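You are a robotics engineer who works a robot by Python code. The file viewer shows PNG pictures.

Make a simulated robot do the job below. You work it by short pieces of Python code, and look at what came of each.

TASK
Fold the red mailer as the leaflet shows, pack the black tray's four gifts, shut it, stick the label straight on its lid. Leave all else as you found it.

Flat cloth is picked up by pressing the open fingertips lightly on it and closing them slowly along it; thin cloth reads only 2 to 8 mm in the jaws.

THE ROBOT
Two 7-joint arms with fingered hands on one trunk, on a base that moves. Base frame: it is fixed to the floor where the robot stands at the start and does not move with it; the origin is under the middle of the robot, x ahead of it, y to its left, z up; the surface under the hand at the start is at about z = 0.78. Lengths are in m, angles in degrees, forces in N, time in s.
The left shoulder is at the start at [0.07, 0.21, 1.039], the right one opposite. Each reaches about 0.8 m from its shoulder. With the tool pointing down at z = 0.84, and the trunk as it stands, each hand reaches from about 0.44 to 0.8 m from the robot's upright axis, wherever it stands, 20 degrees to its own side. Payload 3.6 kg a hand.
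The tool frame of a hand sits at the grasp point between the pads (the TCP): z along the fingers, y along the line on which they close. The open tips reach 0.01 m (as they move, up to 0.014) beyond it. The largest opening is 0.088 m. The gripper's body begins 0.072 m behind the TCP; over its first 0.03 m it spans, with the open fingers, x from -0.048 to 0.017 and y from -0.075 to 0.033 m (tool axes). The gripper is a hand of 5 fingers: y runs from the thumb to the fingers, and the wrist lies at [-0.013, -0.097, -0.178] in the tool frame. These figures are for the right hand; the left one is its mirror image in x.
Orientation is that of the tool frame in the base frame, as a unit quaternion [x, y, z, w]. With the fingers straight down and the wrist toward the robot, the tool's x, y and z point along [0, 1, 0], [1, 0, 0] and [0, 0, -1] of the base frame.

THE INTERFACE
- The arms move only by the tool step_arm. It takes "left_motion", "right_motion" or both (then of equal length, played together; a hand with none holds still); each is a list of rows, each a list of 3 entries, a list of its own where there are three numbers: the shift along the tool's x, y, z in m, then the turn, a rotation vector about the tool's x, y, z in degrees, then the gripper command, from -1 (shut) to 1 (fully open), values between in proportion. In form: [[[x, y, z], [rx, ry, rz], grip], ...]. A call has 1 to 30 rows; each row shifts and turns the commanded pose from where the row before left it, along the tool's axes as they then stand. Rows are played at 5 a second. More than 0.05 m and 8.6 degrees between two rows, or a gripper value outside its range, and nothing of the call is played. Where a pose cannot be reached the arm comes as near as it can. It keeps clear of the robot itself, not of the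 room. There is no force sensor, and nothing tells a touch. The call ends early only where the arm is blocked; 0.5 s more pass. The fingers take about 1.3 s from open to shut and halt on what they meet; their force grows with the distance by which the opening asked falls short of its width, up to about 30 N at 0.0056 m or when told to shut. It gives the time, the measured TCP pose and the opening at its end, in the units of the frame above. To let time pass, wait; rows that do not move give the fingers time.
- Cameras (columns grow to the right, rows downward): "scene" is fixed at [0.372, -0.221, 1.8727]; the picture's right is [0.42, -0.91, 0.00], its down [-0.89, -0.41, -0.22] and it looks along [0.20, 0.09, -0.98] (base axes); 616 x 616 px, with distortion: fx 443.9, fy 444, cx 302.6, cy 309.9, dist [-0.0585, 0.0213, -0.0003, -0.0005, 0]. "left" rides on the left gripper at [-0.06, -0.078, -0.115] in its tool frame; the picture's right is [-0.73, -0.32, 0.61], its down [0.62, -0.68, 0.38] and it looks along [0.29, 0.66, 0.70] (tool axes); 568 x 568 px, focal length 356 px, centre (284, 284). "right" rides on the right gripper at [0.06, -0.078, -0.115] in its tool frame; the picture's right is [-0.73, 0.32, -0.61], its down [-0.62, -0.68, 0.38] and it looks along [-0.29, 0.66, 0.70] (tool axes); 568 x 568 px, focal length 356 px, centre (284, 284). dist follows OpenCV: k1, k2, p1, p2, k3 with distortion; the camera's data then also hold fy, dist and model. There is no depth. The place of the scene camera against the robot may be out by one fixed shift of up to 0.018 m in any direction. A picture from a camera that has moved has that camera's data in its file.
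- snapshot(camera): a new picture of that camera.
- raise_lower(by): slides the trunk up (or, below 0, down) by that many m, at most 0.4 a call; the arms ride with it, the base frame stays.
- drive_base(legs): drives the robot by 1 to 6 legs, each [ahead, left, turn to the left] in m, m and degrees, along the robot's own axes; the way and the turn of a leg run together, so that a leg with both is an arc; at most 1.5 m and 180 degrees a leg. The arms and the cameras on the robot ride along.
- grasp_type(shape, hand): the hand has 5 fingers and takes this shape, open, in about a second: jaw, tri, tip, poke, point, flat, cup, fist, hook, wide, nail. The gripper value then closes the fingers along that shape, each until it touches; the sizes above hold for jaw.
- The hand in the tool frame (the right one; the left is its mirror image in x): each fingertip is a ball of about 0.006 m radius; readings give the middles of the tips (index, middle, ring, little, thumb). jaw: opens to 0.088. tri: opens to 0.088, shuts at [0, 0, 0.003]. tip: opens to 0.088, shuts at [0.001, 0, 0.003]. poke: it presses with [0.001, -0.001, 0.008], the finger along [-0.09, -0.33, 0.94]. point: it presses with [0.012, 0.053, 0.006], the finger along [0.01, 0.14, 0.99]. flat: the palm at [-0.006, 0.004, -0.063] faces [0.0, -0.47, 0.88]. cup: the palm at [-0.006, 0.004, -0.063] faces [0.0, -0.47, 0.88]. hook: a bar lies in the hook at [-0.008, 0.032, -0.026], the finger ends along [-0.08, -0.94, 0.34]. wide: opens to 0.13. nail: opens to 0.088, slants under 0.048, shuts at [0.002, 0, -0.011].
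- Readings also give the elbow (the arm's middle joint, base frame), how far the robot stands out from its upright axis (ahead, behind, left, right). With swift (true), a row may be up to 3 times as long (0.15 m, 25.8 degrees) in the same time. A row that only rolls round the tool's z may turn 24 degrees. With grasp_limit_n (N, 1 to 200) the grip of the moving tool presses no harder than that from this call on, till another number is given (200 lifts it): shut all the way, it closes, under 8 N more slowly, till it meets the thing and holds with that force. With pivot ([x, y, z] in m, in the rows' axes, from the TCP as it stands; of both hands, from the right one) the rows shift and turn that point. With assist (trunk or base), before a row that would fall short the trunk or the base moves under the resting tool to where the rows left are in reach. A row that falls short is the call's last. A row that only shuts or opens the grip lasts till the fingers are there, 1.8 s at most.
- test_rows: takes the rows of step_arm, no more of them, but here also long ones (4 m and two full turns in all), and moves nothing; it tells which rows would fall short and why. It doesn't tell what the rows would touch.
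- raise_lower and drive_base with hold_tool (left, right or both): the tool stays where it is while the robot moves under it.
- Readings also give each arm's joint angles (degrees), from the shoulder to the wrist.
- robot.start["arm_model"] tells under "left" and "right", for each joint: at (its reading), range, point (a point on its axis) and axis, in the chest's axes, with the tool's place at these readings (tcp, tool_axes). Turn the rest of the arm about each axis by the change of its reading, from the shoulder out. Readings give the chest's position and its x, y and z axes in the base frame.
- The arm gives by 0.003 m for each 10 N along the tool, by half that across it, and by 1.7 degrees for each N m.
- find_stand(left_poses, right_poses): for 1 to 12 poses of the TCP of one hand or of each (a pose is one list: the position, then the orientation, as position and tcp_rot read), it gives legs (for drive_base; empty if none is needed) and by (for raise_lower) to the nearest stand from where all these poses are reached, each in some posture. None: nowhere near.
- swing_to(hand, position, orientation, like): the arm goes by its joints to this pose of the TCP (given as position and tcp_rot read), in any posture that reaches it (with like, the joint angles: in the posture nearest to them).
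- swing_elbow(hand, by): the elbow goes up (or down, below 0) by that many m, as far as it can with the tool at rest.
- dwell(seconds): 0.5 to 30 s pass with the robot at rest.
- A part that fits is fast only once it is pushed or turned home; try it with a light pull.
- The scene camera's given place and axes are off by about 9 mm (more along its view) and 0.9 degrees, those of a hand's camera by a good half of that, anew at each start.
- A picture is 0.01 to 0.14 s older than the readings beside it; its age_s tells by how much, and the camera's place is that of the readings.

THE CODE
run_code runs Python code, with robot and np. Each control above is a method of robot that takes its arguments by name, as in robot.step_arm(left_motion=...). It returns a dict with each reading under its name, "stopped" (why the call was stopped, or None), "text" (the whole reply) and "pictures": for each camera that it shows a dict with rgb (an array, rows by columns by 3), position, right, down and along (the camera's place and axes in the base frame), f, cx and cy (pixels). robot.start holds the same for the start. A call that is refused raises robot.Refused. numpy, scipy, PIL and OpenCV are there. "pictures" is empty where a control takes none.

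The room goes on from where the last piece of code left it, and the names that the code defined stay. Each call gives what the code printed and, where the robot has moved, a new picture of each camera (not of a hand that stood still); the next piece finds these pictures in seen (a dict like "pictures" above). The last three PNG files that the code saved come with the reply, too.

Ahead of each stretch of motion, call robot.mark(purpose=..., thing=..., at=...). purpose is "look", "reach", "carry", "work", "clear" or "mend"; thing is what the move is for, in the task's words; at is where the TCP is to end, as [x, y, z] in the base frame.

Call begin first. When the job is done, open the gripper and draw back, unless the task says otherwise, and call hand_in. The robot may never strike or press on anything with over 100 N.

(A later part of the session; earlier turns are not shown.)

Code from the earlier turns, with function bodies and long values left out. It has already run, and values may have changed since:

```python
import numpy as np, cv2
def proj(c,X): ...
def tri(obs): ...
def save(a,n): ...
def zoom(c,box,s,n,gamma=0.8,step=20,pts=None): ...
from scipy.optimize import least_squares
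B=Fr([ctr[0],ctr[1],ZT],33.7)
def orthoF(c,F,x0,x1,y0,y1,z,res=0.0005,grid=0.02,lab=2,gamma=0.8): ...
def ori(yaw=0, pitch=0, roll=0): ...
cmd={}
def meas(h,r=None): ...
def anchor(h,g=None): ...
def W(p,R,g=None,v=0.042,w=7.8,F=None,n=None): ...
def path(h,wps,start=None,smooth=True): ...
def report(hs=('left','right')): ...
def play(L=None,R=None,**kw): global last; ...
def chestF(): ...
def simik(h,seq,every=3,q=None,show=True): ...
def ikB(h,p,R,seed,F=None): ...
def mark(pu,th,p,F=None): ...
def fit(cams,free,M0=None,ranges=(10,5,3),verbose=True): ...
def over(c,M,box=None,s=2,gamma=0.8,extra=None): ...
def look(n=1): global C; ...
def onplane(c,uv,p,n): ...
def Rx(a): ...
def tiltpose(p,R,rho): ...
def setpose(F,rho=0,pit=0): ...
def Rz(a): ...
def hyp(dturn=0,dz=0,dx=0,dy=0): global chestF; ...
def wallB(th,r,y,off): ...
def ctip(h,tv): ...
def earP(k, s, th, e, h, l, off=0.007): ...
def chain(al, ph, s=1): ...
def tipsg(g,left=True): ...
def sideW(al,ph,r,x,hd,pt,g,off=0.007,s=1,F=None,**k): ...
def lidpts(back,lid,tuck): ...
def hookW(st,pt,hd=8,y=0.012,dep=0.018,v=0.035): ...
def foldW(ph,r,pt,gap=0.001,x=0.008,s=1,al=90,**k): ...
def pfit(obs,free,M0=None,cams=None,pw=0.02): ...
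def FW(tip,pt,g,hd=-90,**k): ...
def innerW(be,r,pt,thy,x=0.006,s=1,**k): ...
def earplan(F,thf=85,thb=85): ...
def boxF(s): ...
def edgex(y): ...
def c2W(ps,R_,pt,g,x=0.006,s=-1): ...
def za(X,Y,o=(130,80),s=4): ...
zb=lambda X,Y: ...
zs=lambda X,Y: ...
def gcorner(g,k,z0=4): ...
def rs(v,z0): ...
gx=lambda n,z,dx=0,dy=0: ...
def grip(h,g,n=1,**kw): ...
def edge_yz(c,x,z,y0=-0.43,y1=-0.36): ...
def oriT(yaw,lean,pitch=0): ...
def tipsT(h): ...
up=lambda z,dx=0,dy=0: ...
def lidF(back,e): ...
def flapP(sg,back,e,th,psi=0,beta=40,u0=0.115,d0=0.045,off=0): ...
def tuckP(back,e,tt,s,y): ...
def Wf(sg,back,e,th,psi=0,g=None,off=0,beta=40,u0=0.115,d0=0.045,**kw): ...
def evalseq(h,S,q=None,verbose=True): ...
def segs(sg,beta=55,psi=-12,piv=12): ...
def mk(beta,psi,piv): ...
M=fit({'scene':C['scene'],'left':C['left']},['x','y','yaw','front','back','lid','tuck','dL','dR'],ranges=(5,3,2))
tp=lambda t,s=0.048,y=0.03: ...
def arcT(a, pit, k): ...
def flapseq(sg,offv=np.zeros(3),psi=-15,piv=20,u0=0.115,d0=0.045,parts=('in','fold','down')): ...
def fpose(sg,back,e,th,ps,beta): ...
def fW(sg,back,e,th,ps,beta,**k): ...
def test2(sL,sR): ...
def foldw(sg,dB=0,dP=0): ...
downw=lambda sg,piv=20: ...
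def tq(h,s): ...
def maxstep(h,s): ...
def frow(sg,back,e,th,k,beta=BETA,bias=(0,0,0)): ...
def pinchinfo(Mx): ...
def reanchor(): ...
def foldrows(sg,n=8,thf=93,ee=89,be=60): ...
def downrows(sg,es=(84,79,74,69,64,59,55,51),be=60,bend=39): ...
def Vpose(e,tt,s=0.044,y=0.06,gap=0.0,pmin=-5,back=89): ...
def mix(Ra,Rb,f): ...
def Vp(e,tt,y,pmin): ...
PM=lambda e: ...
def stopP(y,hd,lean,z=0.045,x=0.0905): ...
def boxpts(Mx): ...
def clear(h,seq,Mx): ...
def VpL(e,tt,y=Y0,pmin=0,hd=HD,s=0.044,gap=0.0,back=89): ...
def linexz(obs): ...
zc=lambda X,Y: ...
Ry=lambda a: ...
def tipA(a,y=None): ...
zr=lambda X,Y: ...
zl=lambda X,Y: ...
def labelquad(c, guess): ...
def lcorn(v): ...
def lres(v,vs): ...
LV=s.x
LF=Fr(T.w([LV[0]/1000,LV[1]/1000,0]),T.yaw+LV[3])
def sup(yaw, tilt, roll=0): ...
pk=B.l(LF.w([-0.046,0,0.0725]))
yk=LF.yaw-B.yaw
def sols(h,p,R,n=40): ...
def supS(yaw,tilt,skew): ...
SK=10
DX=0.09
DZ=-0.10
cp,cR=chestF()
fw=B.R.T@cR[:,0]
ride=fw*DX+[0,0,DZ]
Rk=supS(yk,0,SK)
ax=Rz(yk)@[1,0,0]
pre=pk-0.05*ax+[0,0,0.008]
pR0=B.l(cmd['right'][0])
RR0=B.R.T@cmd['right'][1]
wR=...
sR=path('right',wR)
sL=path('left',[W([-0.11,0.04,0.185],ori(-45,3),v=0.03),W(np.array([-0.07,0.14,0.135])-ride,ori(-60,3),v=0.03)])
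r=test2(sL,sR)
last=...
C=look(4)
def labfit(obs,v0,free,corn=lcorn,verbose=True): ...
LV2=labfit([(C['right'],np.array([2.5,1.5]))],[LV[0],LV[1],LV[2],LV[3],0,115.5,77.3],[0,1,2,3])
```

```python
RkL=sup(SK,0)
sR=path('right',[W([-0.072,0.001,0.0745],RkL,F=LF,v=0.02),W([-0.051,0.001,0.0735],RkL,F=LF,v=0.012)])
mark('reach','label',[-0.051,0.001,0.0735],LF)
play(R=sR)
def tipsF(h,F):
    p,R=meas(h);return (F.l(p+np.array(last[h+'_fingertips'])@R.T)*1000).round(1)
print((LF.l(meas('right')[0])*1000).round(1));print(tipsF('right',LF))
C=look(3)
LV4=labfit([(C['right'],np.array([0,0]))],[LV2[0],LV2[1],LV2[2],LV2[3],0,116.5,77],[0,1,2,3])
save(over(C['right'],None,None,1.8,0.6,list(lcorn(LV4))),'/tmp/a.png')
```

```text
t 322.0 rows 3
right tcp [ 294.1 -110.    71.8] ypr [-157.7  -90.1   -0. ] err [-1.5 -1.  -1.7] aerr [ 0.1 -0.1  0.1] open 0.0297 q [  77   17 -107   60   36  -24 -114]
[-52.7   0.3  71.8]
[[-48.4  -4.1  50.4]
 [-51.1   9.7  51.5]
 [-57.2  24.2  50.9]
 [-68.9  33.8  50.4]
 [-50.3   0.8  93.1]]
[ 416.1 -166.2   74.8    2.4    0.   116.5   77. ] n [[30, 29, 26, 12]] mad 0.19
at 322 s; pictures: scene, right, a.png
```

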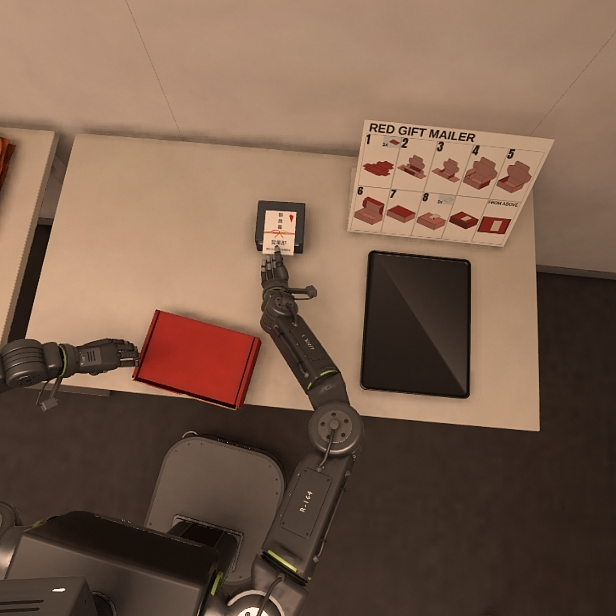

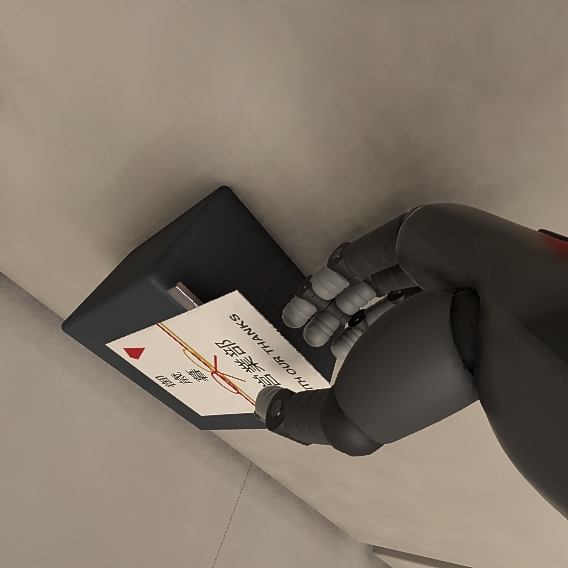

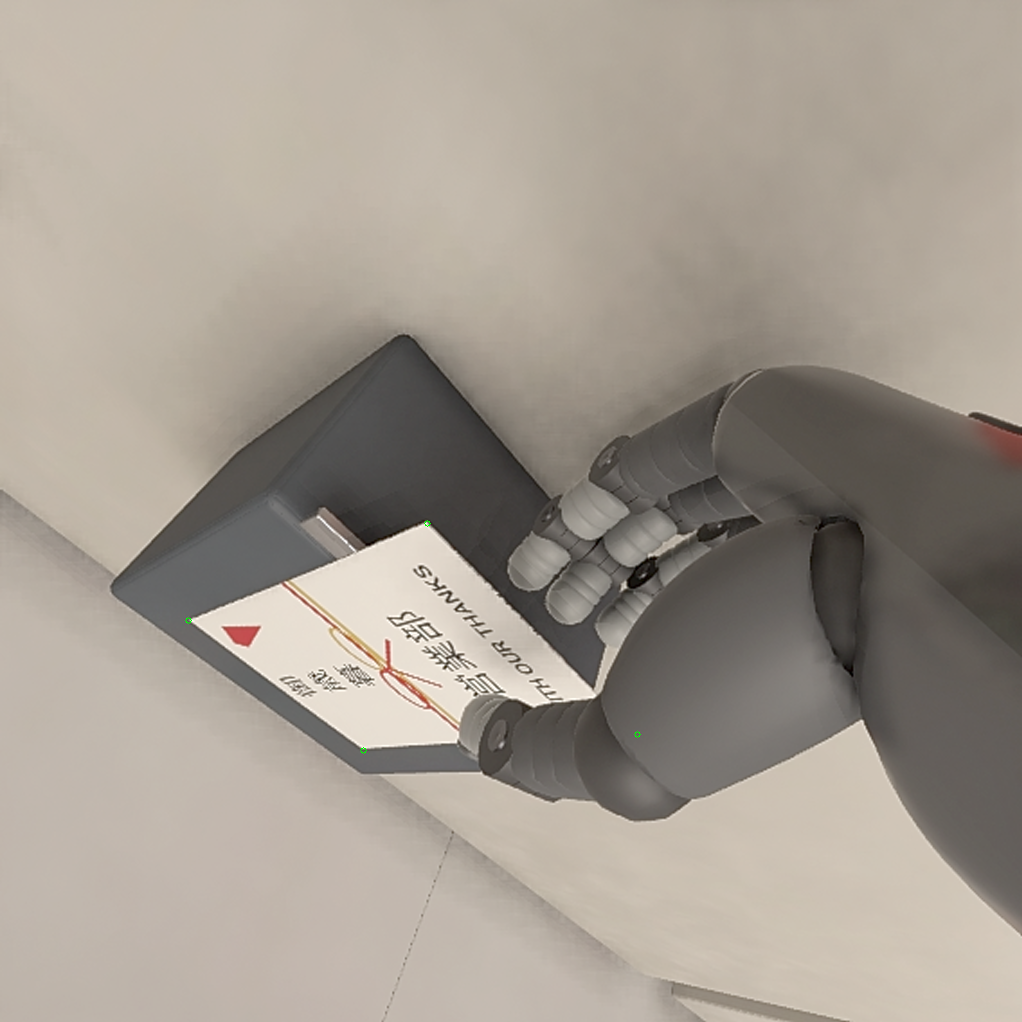

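```python
w=W([-0.049,0.001,0.0758],RkL,F=LF)
play(R=[(w['p'],w['R'],-0.35),(w['p'],w['R'],-1)],grasp_limit_n=14)
print((LF.l(meas('right')[0])*1000).round(1));print(tipsF('right',LF))
C=look(3)
LV5=labfit([(C['right'],np.array([0,0]))],LV4,[0,1,2,3,4])
save(over(C['right'],None,None,1.8,0.6,list(lcorn(LV5))),'/tmp/a.png')
```

```text
t 323.9 rows 2
right tcp [ 297.7 -108.4   74.6] ypr [-157.7  -90.1   -0. ] err [ 0.1  0.1 -1.2] aerr [ 0.1 -0.1  0.1] open 0.0 q [  77   17 -108   60   37  -24 -115]
[-48.8   1.1  74.6]
[[-45.   -2.4  71.5]
 [-46.4  10.2  72.4]
 [-52.7  24.   75. ]
 [-65.3  34.2  74.3]
 [-47.1   1.5  78.7]]
[ 419.4 -165.4   73.1    2.2    0.6  116.5   77. ] n [[30, 30, 14, 16]] mad 0.15
at 324 s; pictures: scene, right, a.png
```

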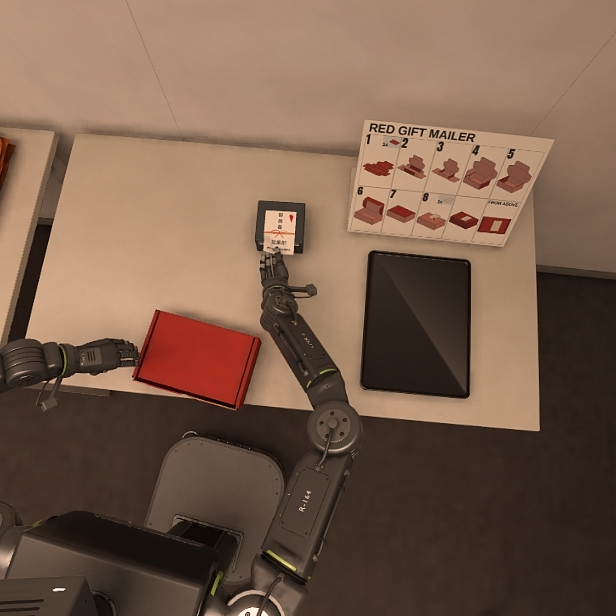

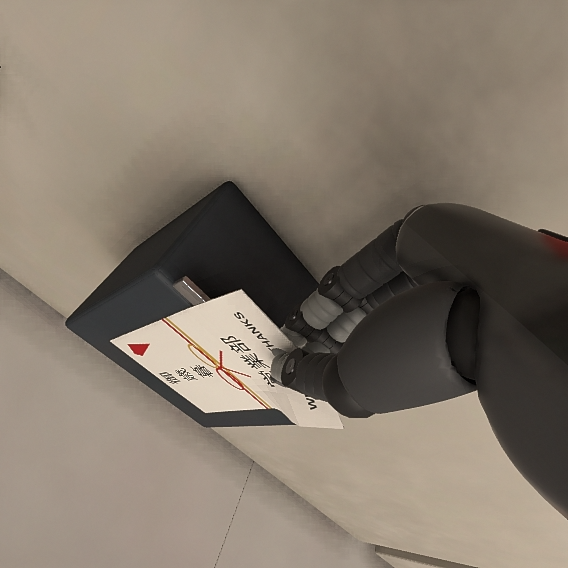

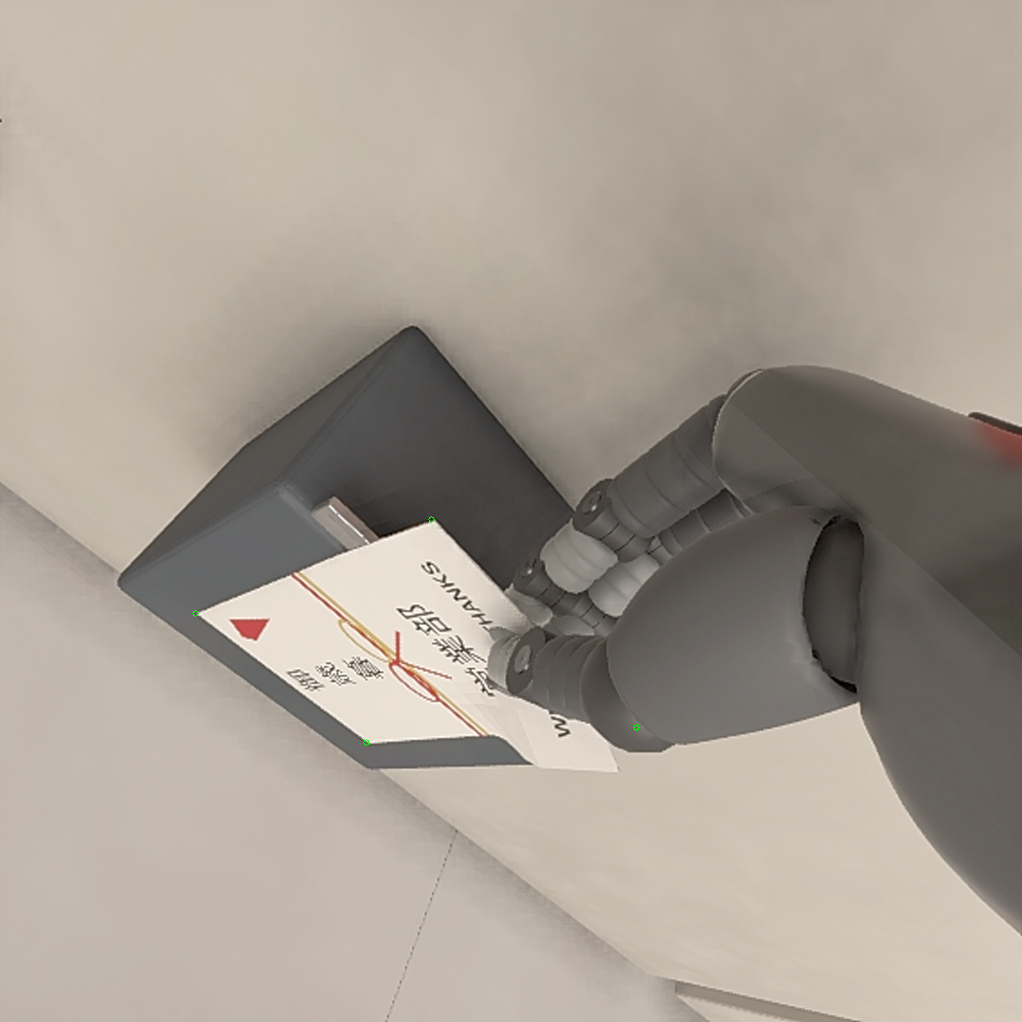

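```python
sR=path('right',[W([-0.066,0.001,0.089],RkL,F=LF,v=0.006)])
mark('carry','label',[-0.066,0.001,0.089],LF)
play(R=sR)
print((LF.l(meas('right')[0])*1000).round(1));print(tipsF('right',LF))
C=look(3)
save(over(C['right'],None,(40,140,440,480),2.6,0.6,list(lcorn(LV5))),'/tmp/a.png')
save(over(C['scene'],None,(245,190,325,290),8,0.7,list(lcorn(LV))),'/tmp/b.png')
```

```text
t 326.2 rows 4
right tcp [ 279.6 -113.1   87.1] ypr [-157.7  -90.1   -0. ] err [-1.4 -1.  -1.9] aerr [ 0.1 -0.1  0.1] open 0.0 q [  78   21 -106   69   33  -28 -112]
[-67.5   0.3  87.1]
[[-63.7  -6.   84.6]
 [-65.7  11.3  86. ]
 [-71.3  23.1  89.3]
 [-83.9  33.8  86.8]
 [-64.6  -1.4  92.6]]
at 326 s; pictures: scene, right, a.png, b.png
```

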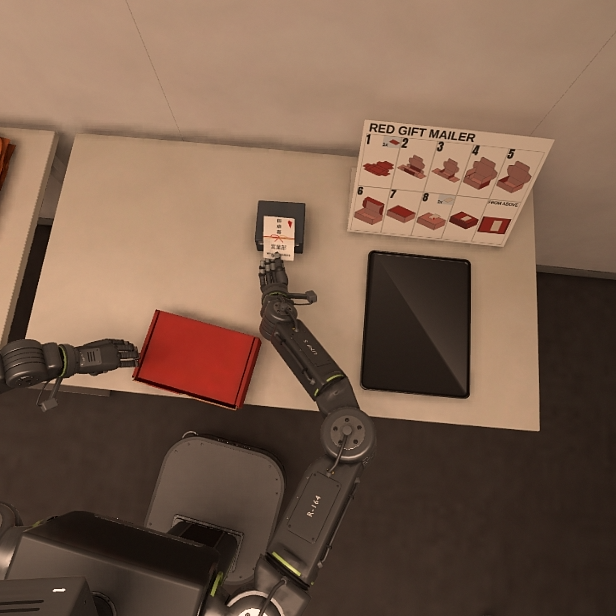

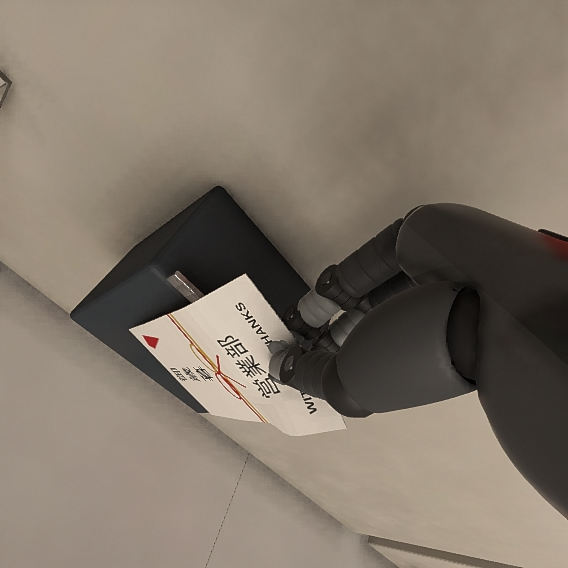

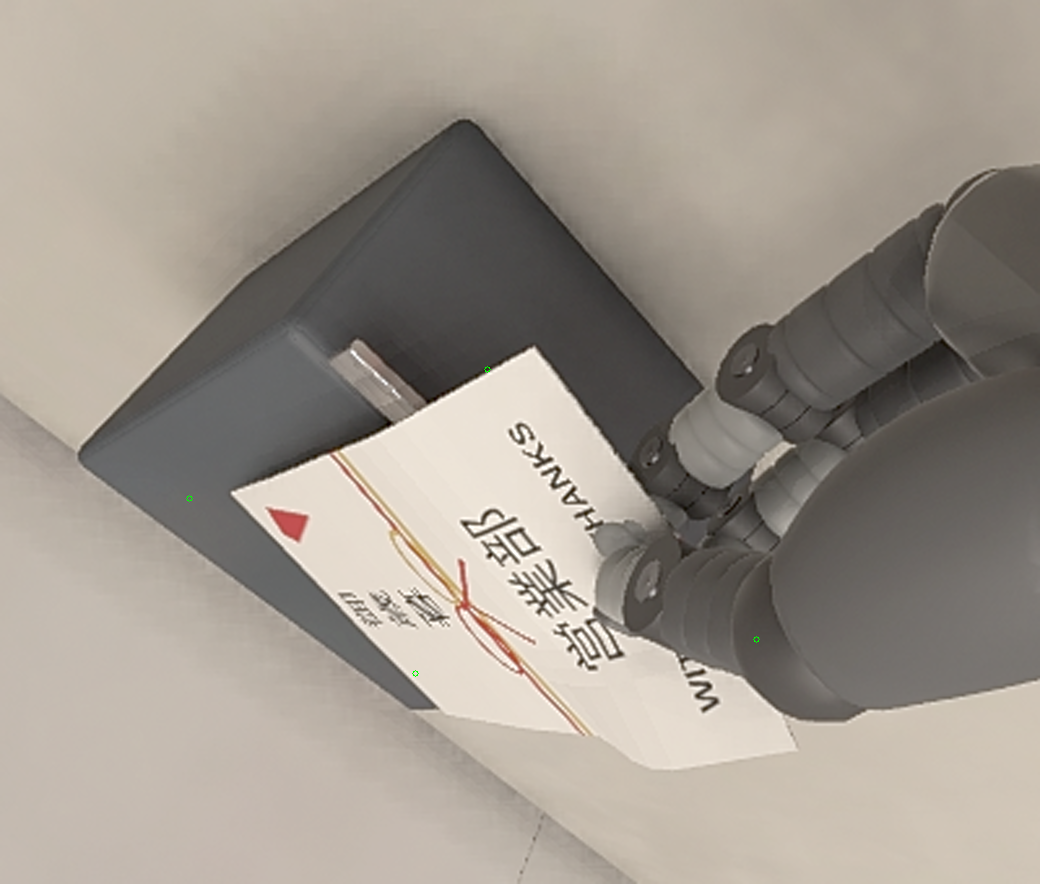

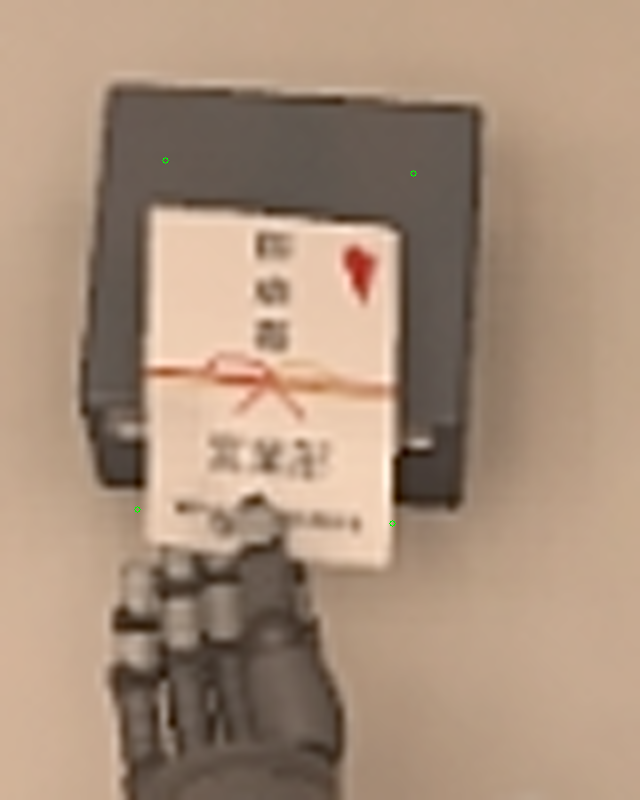

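```python
sR=path('right',[W([-0.080,0.002,0.112],RkL,F=LF,v=0.012),W([-0.125,0.008,0.150],RkL,F=LF,v=0.018)])
mark('carry','label',[-0.042,-0.021,0.112])
play(R=sR)
print(tipsF('right',LF))
C=look(3)
save(over(C['right'],None,(40,140,440,480),2.6,0.6),'/tmp/a.png')
save(over(C['scene'],None,(235,200,325,310),8,0.7),'/tmp/b.png')
save(over(C['left'],None,(60,60,260,260),4,0.7),'/tmp/c.png')
```

```text
t 328.1 rows 6
right tcp [ 220.6 -119.3  145.7] ypr [-157.8  -90.1   -0. ] err [-1.2 -1.6 -4.3] aerr [ 0.1 -0.1 -0. ] open 0.0 q [  84   32 -104   93   30  -42 -107]
[[-123.     2.   143.7]
 [-123.6   17.7  142.8]
 [-130.2   29.5  147.9]
 [-142.8   40.2  145.4]
 [-124.1    7.7  150.7]]
at 328 s; pictures: scene, right, a.png, b.png, c.png
```

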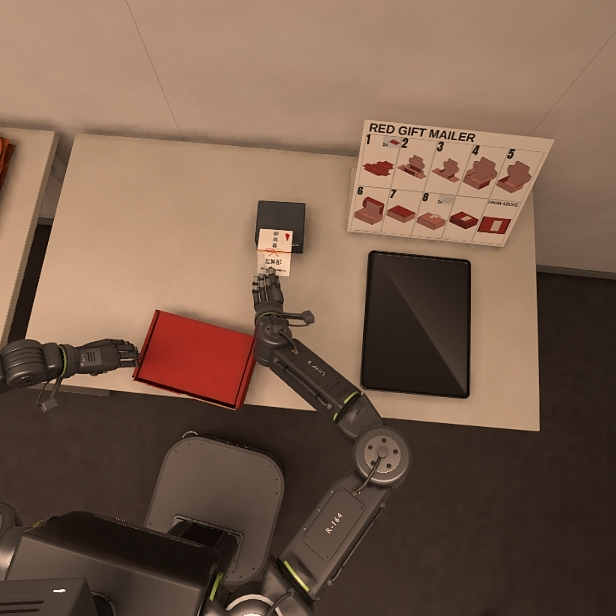

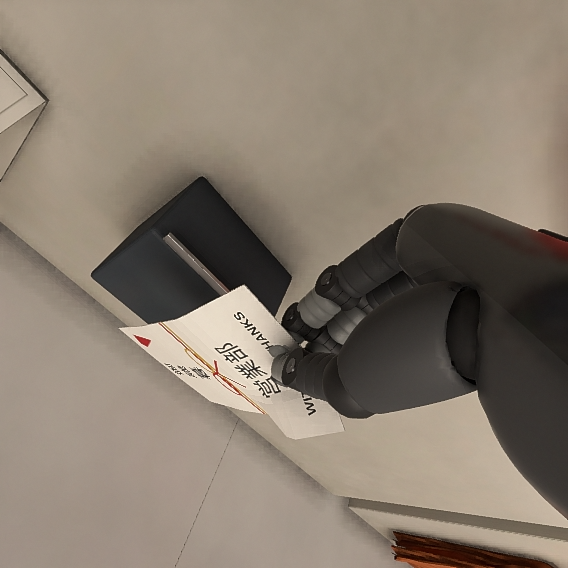

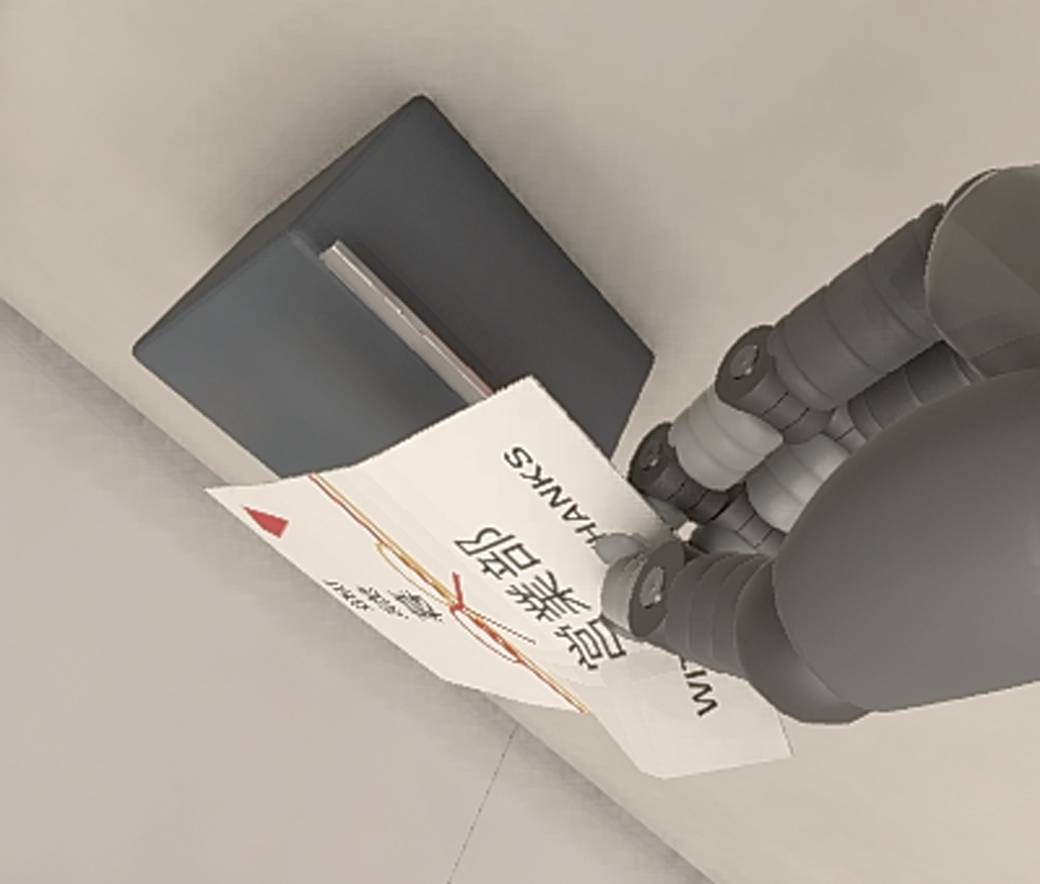

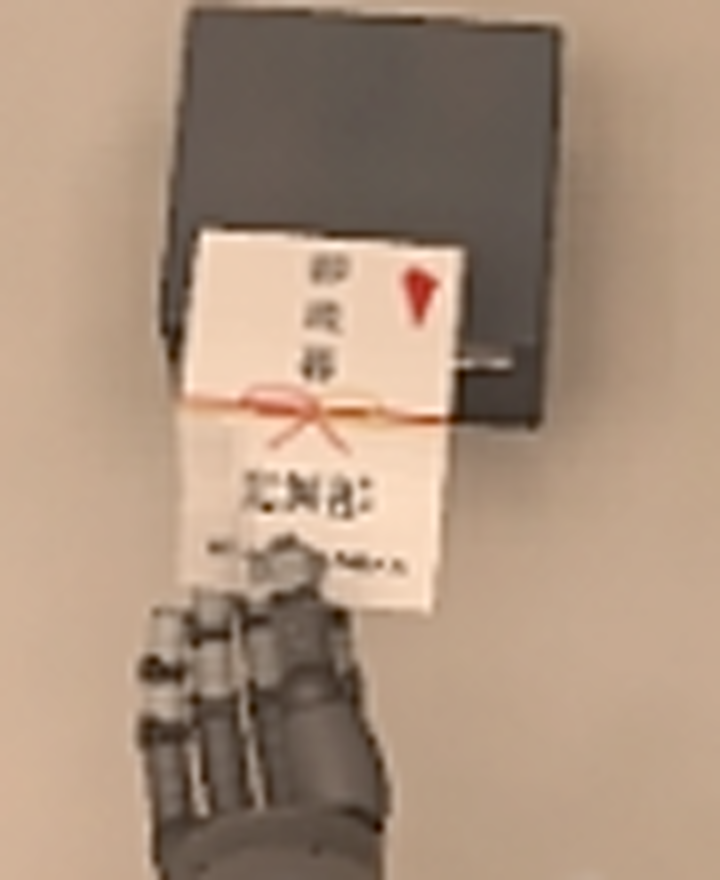

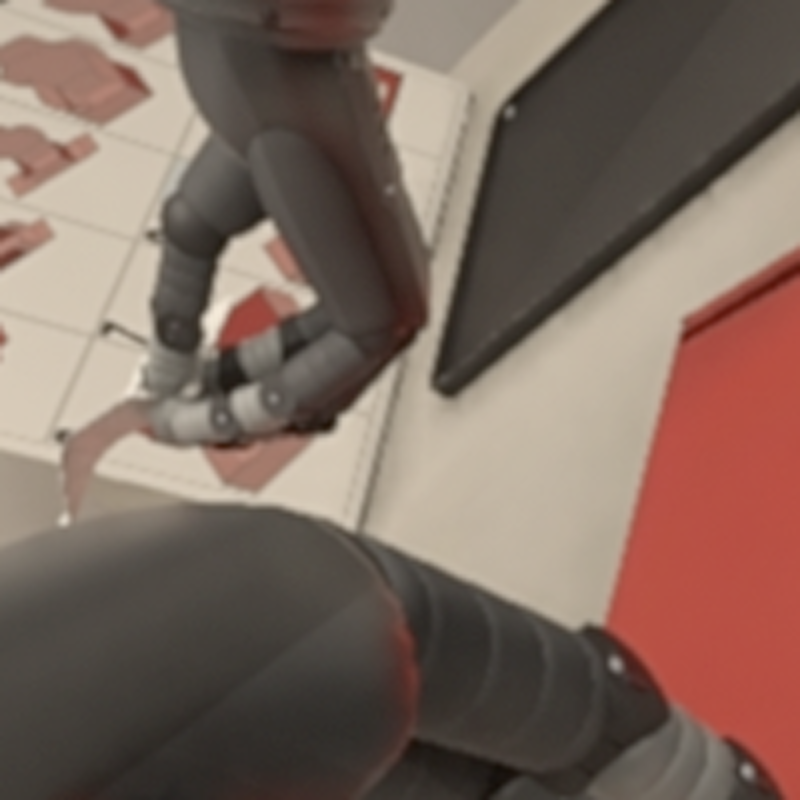

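```python
zr=lambda X,Y:za(X,Y,(40,140),2.6);zs2=lambda X,Y:za(X,Y,(235,200),8)
p,R=meas('right');LT={}
for nm,a,b in (('farR',zr(205,490),zs2(466,247)),('farL',zr(445,680),zs2(202,229)),('nearR',zr(531,376),zs2(433,612)),('nearL',zr(793,755),zs2(175,592)),('midR',zr(312,474),zs2(449,421)),('midL',zr(585,712),zs2(180,404))):
    X,e=tri([(C['right'],a),(C['scene'],b)]);LT[nm]=R.T@(X-p);print(nm,(LF.l(X)*1000).round(1),((LF.l(X)-LF.l(p))*1000).round(1),e)
Mc=dict(M,lid=91,tuck=90,dL=88,dR=88,back=89,front=84)
Mc=fit({'scene':C['scene'],'left':C['left']},['x','y','yaw','front'],M0=Mc,ranges=(5,3,2))
a=orthoF(C['scene'],B,-0.12,0.12,-0.16,0.16,0.077,0.0004,0.02);save(a,'/tmp/a.png')
a=orthoF(C['left'],B,-0.12,0.12,-0.16,0.16,0.077,0.0004,0.02);save(a,'/tmp/b.png')
```

```text
farR [-21.9 -34.  137.2] [104.6 -40.8  -8.5] [array([-2.5, -1.4]), array([-0.7,  0.1])]
farL [-21.7  42.2 138.2] [104.8  35.5  -7.5] [array([-2.5, -0.8]), array([-0.7,  0.4])]
nearR [-134.8  -31.8  143.8] [ -8.3 -38.5  -1.9] [array([-3.8, -1.4]), array([-0.6,  0.3])]
nearL [-138.7   37.5  162.7] [-12.2  30.8  17. ] [array([-1.7, -0.1]), array([-0.2,  0.3])]
midR [-79.2 -32.9 147.4] [ 47.3 -39.6   1.7] [array([-2.9, -1.5]), array([-0.6,  0.2])]
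midL [-79.7  42.5 149.7] [46.8 35.8  4. ] [array([-2.5, -0.5]), array([-0.5,  0.4])]
{'x': -69.8, 'y': -31.2, 'yaw': -24.1, 'front': 85.8} n [257, 237] mad 0.43
at 328 s; pictures: a.png, b.png
```

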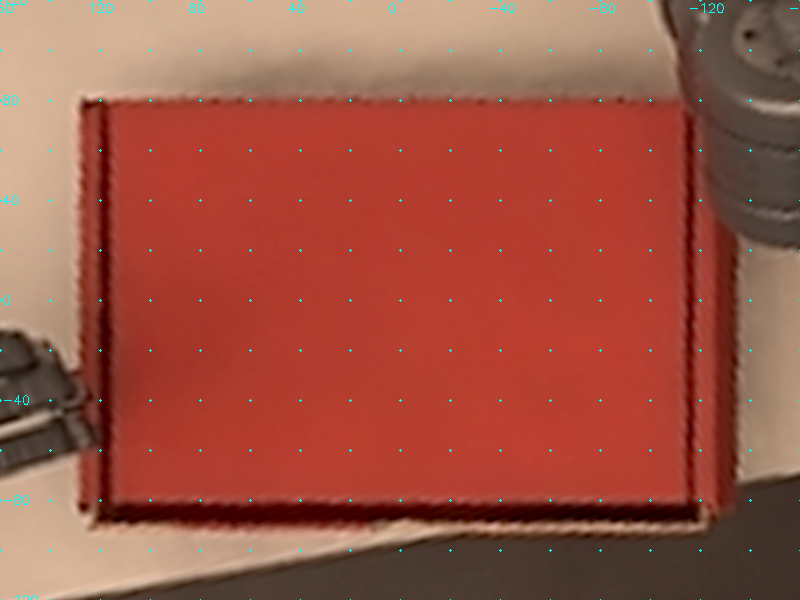

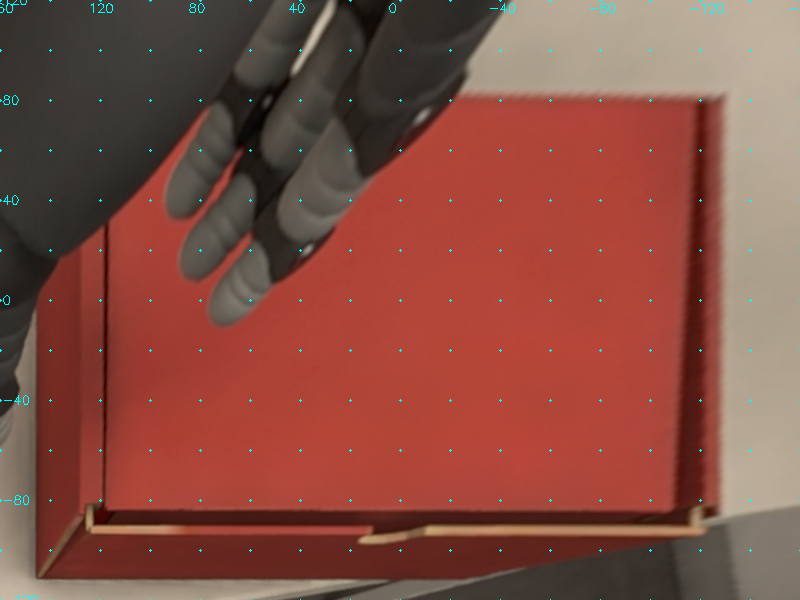

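```python
pL,RL=B.l(cmd['left'][0]),B.R.T@cmd['left'][1]
TC=tipsg(-1,True)
for hd in (-20,-35,-50):
    for x,y in ((0.05,-0.02),(-0.05,-0.045),(0.05,-0.045),(-0.05,0.005)):
        q,e,a,mg,el=ikB('left',np.array([x,y,0.085]),ori(hd,-2,4),np.array([50,40,-70,115,45,-65,30.]));print(hd,x,y,q.round(),e,mg,el)
TILT=19
Rpl=supS(1.2,TILT,SK)
farm=(LT['farR']+LT['farL'])/2
tgt=np.array([0.058,-0.020,0.0775])-Rpl@farm;print(tgt, [(k,((tgt+Rpl@v)*1000).round()) for k,v in LT.items()])
pc,Rc=B.l(cmd['right'][0]),B.R.T@cmd['right'][1]
sR=path('right',[W([0.09,-0.07,0.155],mix(Rc,Rpl,0.4),v=0.03),W(tgt+[0.01,-0.004,0.032],mix(Rc,Rpl,0.92),v=0.03),W(tgt+[0,0,0.018],Rpl,v=0.012)])
simik('right',sR+path('right',[W(tgt+[-0.004,0,-0.012],Rpl)],start=list(sR[-1])),3);print(tq('right',sR)[:150])
```

```text
-20 0.05 -0.02 [  86.   32. -104.  112.   45.  -66.   72.] 0.0 15 [-106.  285.  339.]
-20 -0.05 -0.045 [  99.   23. -120.  130.   41.  -70.  100.] 0.0 11 [-89. 243. 399.]
-20 0.05 -0.045 [  88.   27. -106.  110.   46.  -66.   75.] 0.0 15 [-94. 261. 347.]
-20 -0.05 0.005 [  93.   36. -117.  135.   37.  -72.   90.] 0.0 9 [-119.  309.  370.]
-35 0.05 -0.02 [ 75.  36. -91. 111.  47. -62.  47.] 0.0 19 [-125.  305.  298.]
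-35 -0.05 -0.045 [  86.   33. -108.  130.   39.  -67.   74.] 0.0 14 [-108.  289.  341.]
-35 0.05 -0.045 [ 77.  32. -93. 109.  47. -62.  51.] 0.0 19 [-112.  284.  303.]
-35 -0.05 0.005 [  78.   45. -101.  134.   38.  -67.   63.] 0.0 10 [-151.  344.  314.]
-50 0.05 -0.02 [ 69.  38. -83. 109.  56. -58.  23.] 0.0 23 [-137.  312.  278.]
-50 -0.05 -0.045 [ 75.  38. -95. 129.  43. -63.  47.] 0.0 15 [-132.  314.  296.]
-50 0.05 -0.045 [ 71.  34. -85. 107.  54. -59.  26.] 0.0 22 [-124.  293.  280.]
-50 -0.05 0.005 [ 67.  49. -88. 132.  45. -62.  37.] 0.0 12 [-175.  359.  282.]
[-0.0384 -0.0195  0.1192] [('farR', array([ 59., -58.,  77.])), ('farL', array([57., 18., 78.])), ('nearR', array([-46., -58., 120.])), ('nearL', array([-45.,  11., 139.])), ('midR', array([  8., -58., 105.])), ('midL', array([  6.,  17., 108.]))]
0 [  84.   32. -102.   99.   31.  -48. -106.] e0.0 a0.0 m32 elb [ -99. -413.  331.] wr [  27. -161.  253.]
3 [  84.   31. -102.  114.   31.  -65.  -96.] e0.0 a0.0 m16 elb [ -95. -405.  332.] wr [ -46. -124.  270.]
6 [  98.   19. -114.  125.   40.  -73.  -72.] e0.0 a0.0 m7 elb [ -74. -345.  397.] wr [-123.  -79.  286.]
9 [ 111.    4. -120.  128.   53.  -69.  -53.] e0.0 a0.0 m11 elb [ -80. -266.  463.] wr [-171.  -44.  295.]
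11 [ 106.   -0. -125.  126.   48.  -69.  -48.] e0.0 a0.0 m11 elb [ -74. -247.  436.] wr [-178.  -41.  257.]
min margin 7.9 bad 0
every row is in reach
right fingertips at the last pose, as now bent (base frame): [[0.356, -0.001, 0.914], [0.351, 0.015, 0.914], [0.344, 0.026, 0.92
at 328 s; pictures: scene
```

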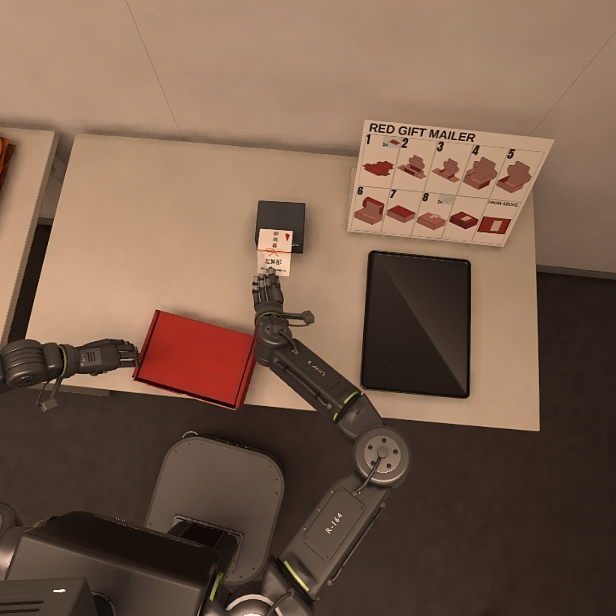

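```python
Rpl=supS(0.8,TILT,SK);tgt=np.array([0.058,-0.020,0.0775])-Rpl@farm
sR=path('right',[W([0.09,-0.07,0.158],mix(Rc,Rpl,0.4),v=0.028),W(tgt+[0.01,-0.004,0.034],mix(Rc,Rpl,0.92),v=0.028),W(tgt+[0,0,0.020],Rpl,v=0.010)])
mark('carry','label',tgt)
play(R=sR)
C=look(4)
save(over(C['right'],None,(40,140,440,480),2.6,0.6),'/tmp/a.png')
save(over(C['scene'],None,(160,310,250,410),9,0.7),'/tmp/b.png')
save(over(C['left'],None,(170,40,400,270),4,0.7),'/tmp/c.png')
```

```text
t 331.0 rows 12
right tcp [-40.9 -20.5 136.1] ypr [-169.7  -71.5   -3.1] err [-2.5 -1.7 -3.1] aerr [-0.1 -0.2 -0. ] open 0.0 q [ 103    6 -116  128   51  -76  -56]
at 331 s; pictures: scene, right, a.png, b.png, c.png
```

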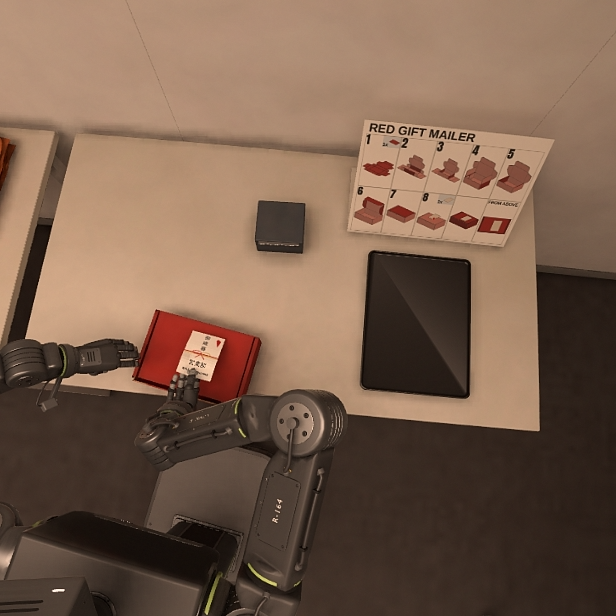

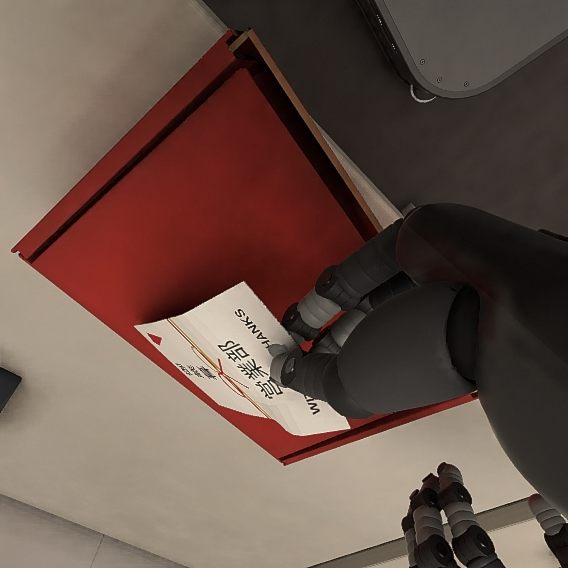

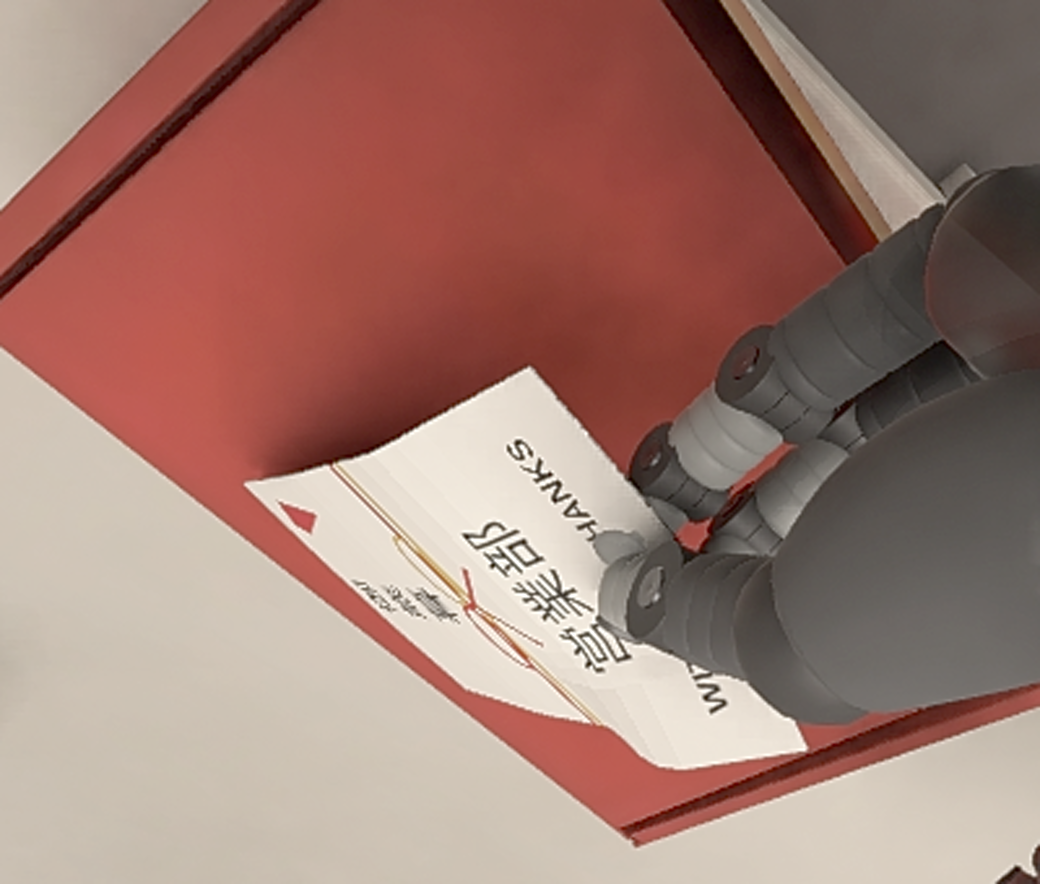

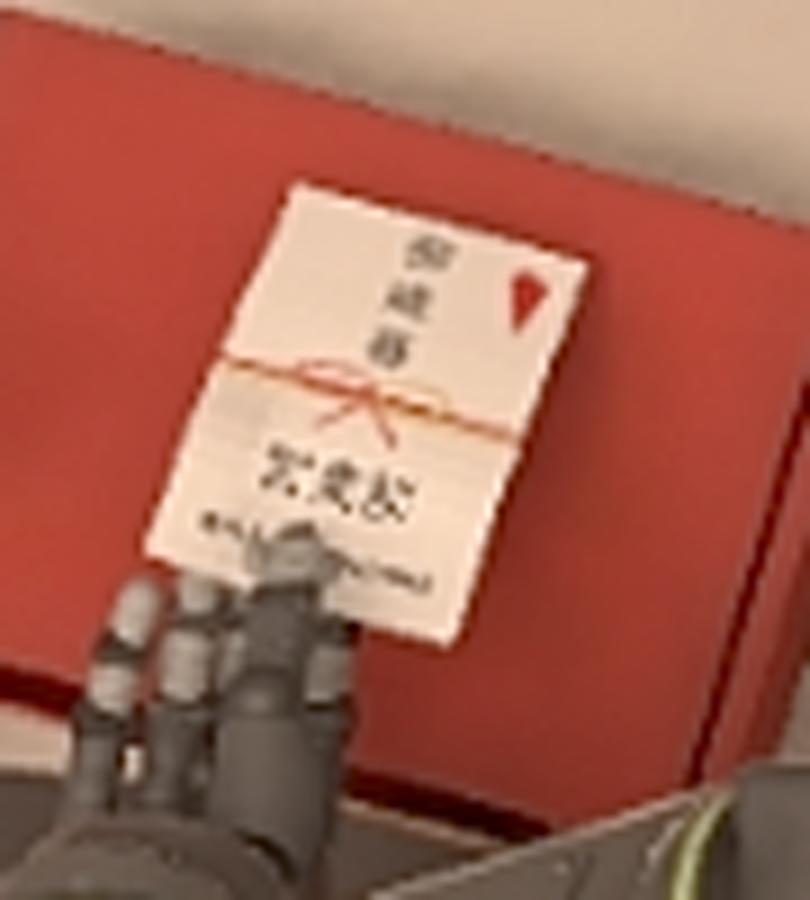

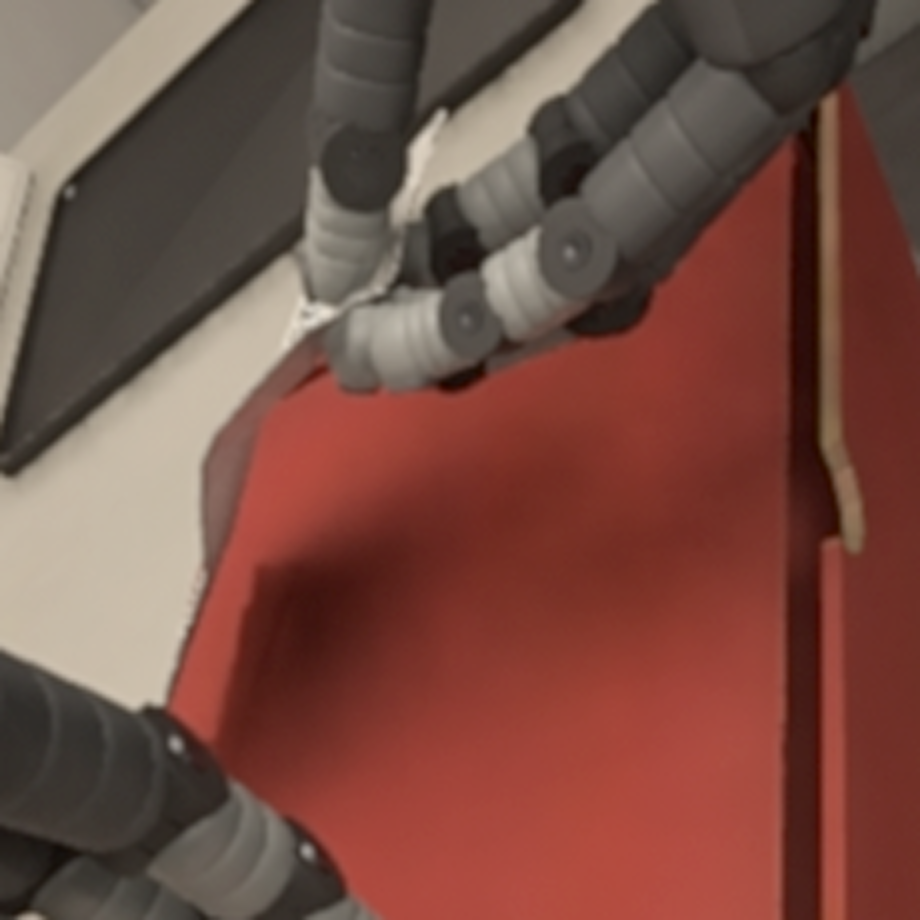

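```python
C=look(1)
print(C.keys())
R_={'farR':(244,484),'farL':(466,690),'nearR':(529,366),'nearL':(807,749),'midR':(333,463),'midL':(603,724)}
S_={'farL':(296,181),'farR':(590,263),'nearR':(455,647),'nearL':(146,553),'midL':(219,355),'midR':(522,439)}
import inspect
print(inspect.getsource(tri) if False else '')
for k in R_:
    r=tri([(C['right'],za(*R_[k],(40,140),2.6)),(C['scene'],za(*S_[k],(160,310),9))])
    print(k,np.round(B.l(r[0])*1000,1),r[1:])
report()
save(zoom(C['right'],(40,140,400,460),2.6),'r') if False else None
```

```text
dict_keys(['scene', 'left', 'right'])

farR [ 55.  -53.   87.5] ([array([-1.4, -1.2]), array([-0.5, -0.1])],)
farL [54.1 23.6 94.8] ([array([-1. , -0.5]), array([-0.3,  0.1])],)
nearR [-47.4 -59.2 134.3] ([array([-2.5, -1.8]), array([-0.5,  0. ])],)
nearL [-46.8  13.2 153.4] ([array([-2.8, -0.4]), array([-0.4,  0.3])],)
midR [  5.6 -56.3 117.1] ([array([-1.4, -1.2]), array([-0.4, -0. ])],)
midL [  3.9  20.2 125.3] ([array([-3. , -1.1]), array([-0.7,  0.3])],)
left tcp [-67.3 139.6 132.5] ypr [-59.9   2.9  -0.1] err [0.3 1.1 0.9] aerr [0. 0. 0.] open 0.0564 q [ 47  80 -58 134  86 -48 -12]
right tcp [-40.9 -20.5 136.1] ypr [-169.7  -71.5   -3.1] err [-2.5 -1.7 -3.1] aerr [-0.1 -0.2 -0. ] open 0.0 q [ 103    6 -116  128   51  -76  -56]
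at 331 s; pictures: none, as the robot has not moved
```

```python
from PIL import Image
for k in C:
    Image.fromarray(C[k]['rgb']).resize((1136,1136),Image.LANCZOS).save(f'/tmp/v_{k}.png')
```

```text
at 331 s; pictures: v_scene.png, v_left.png, v_right.png
```

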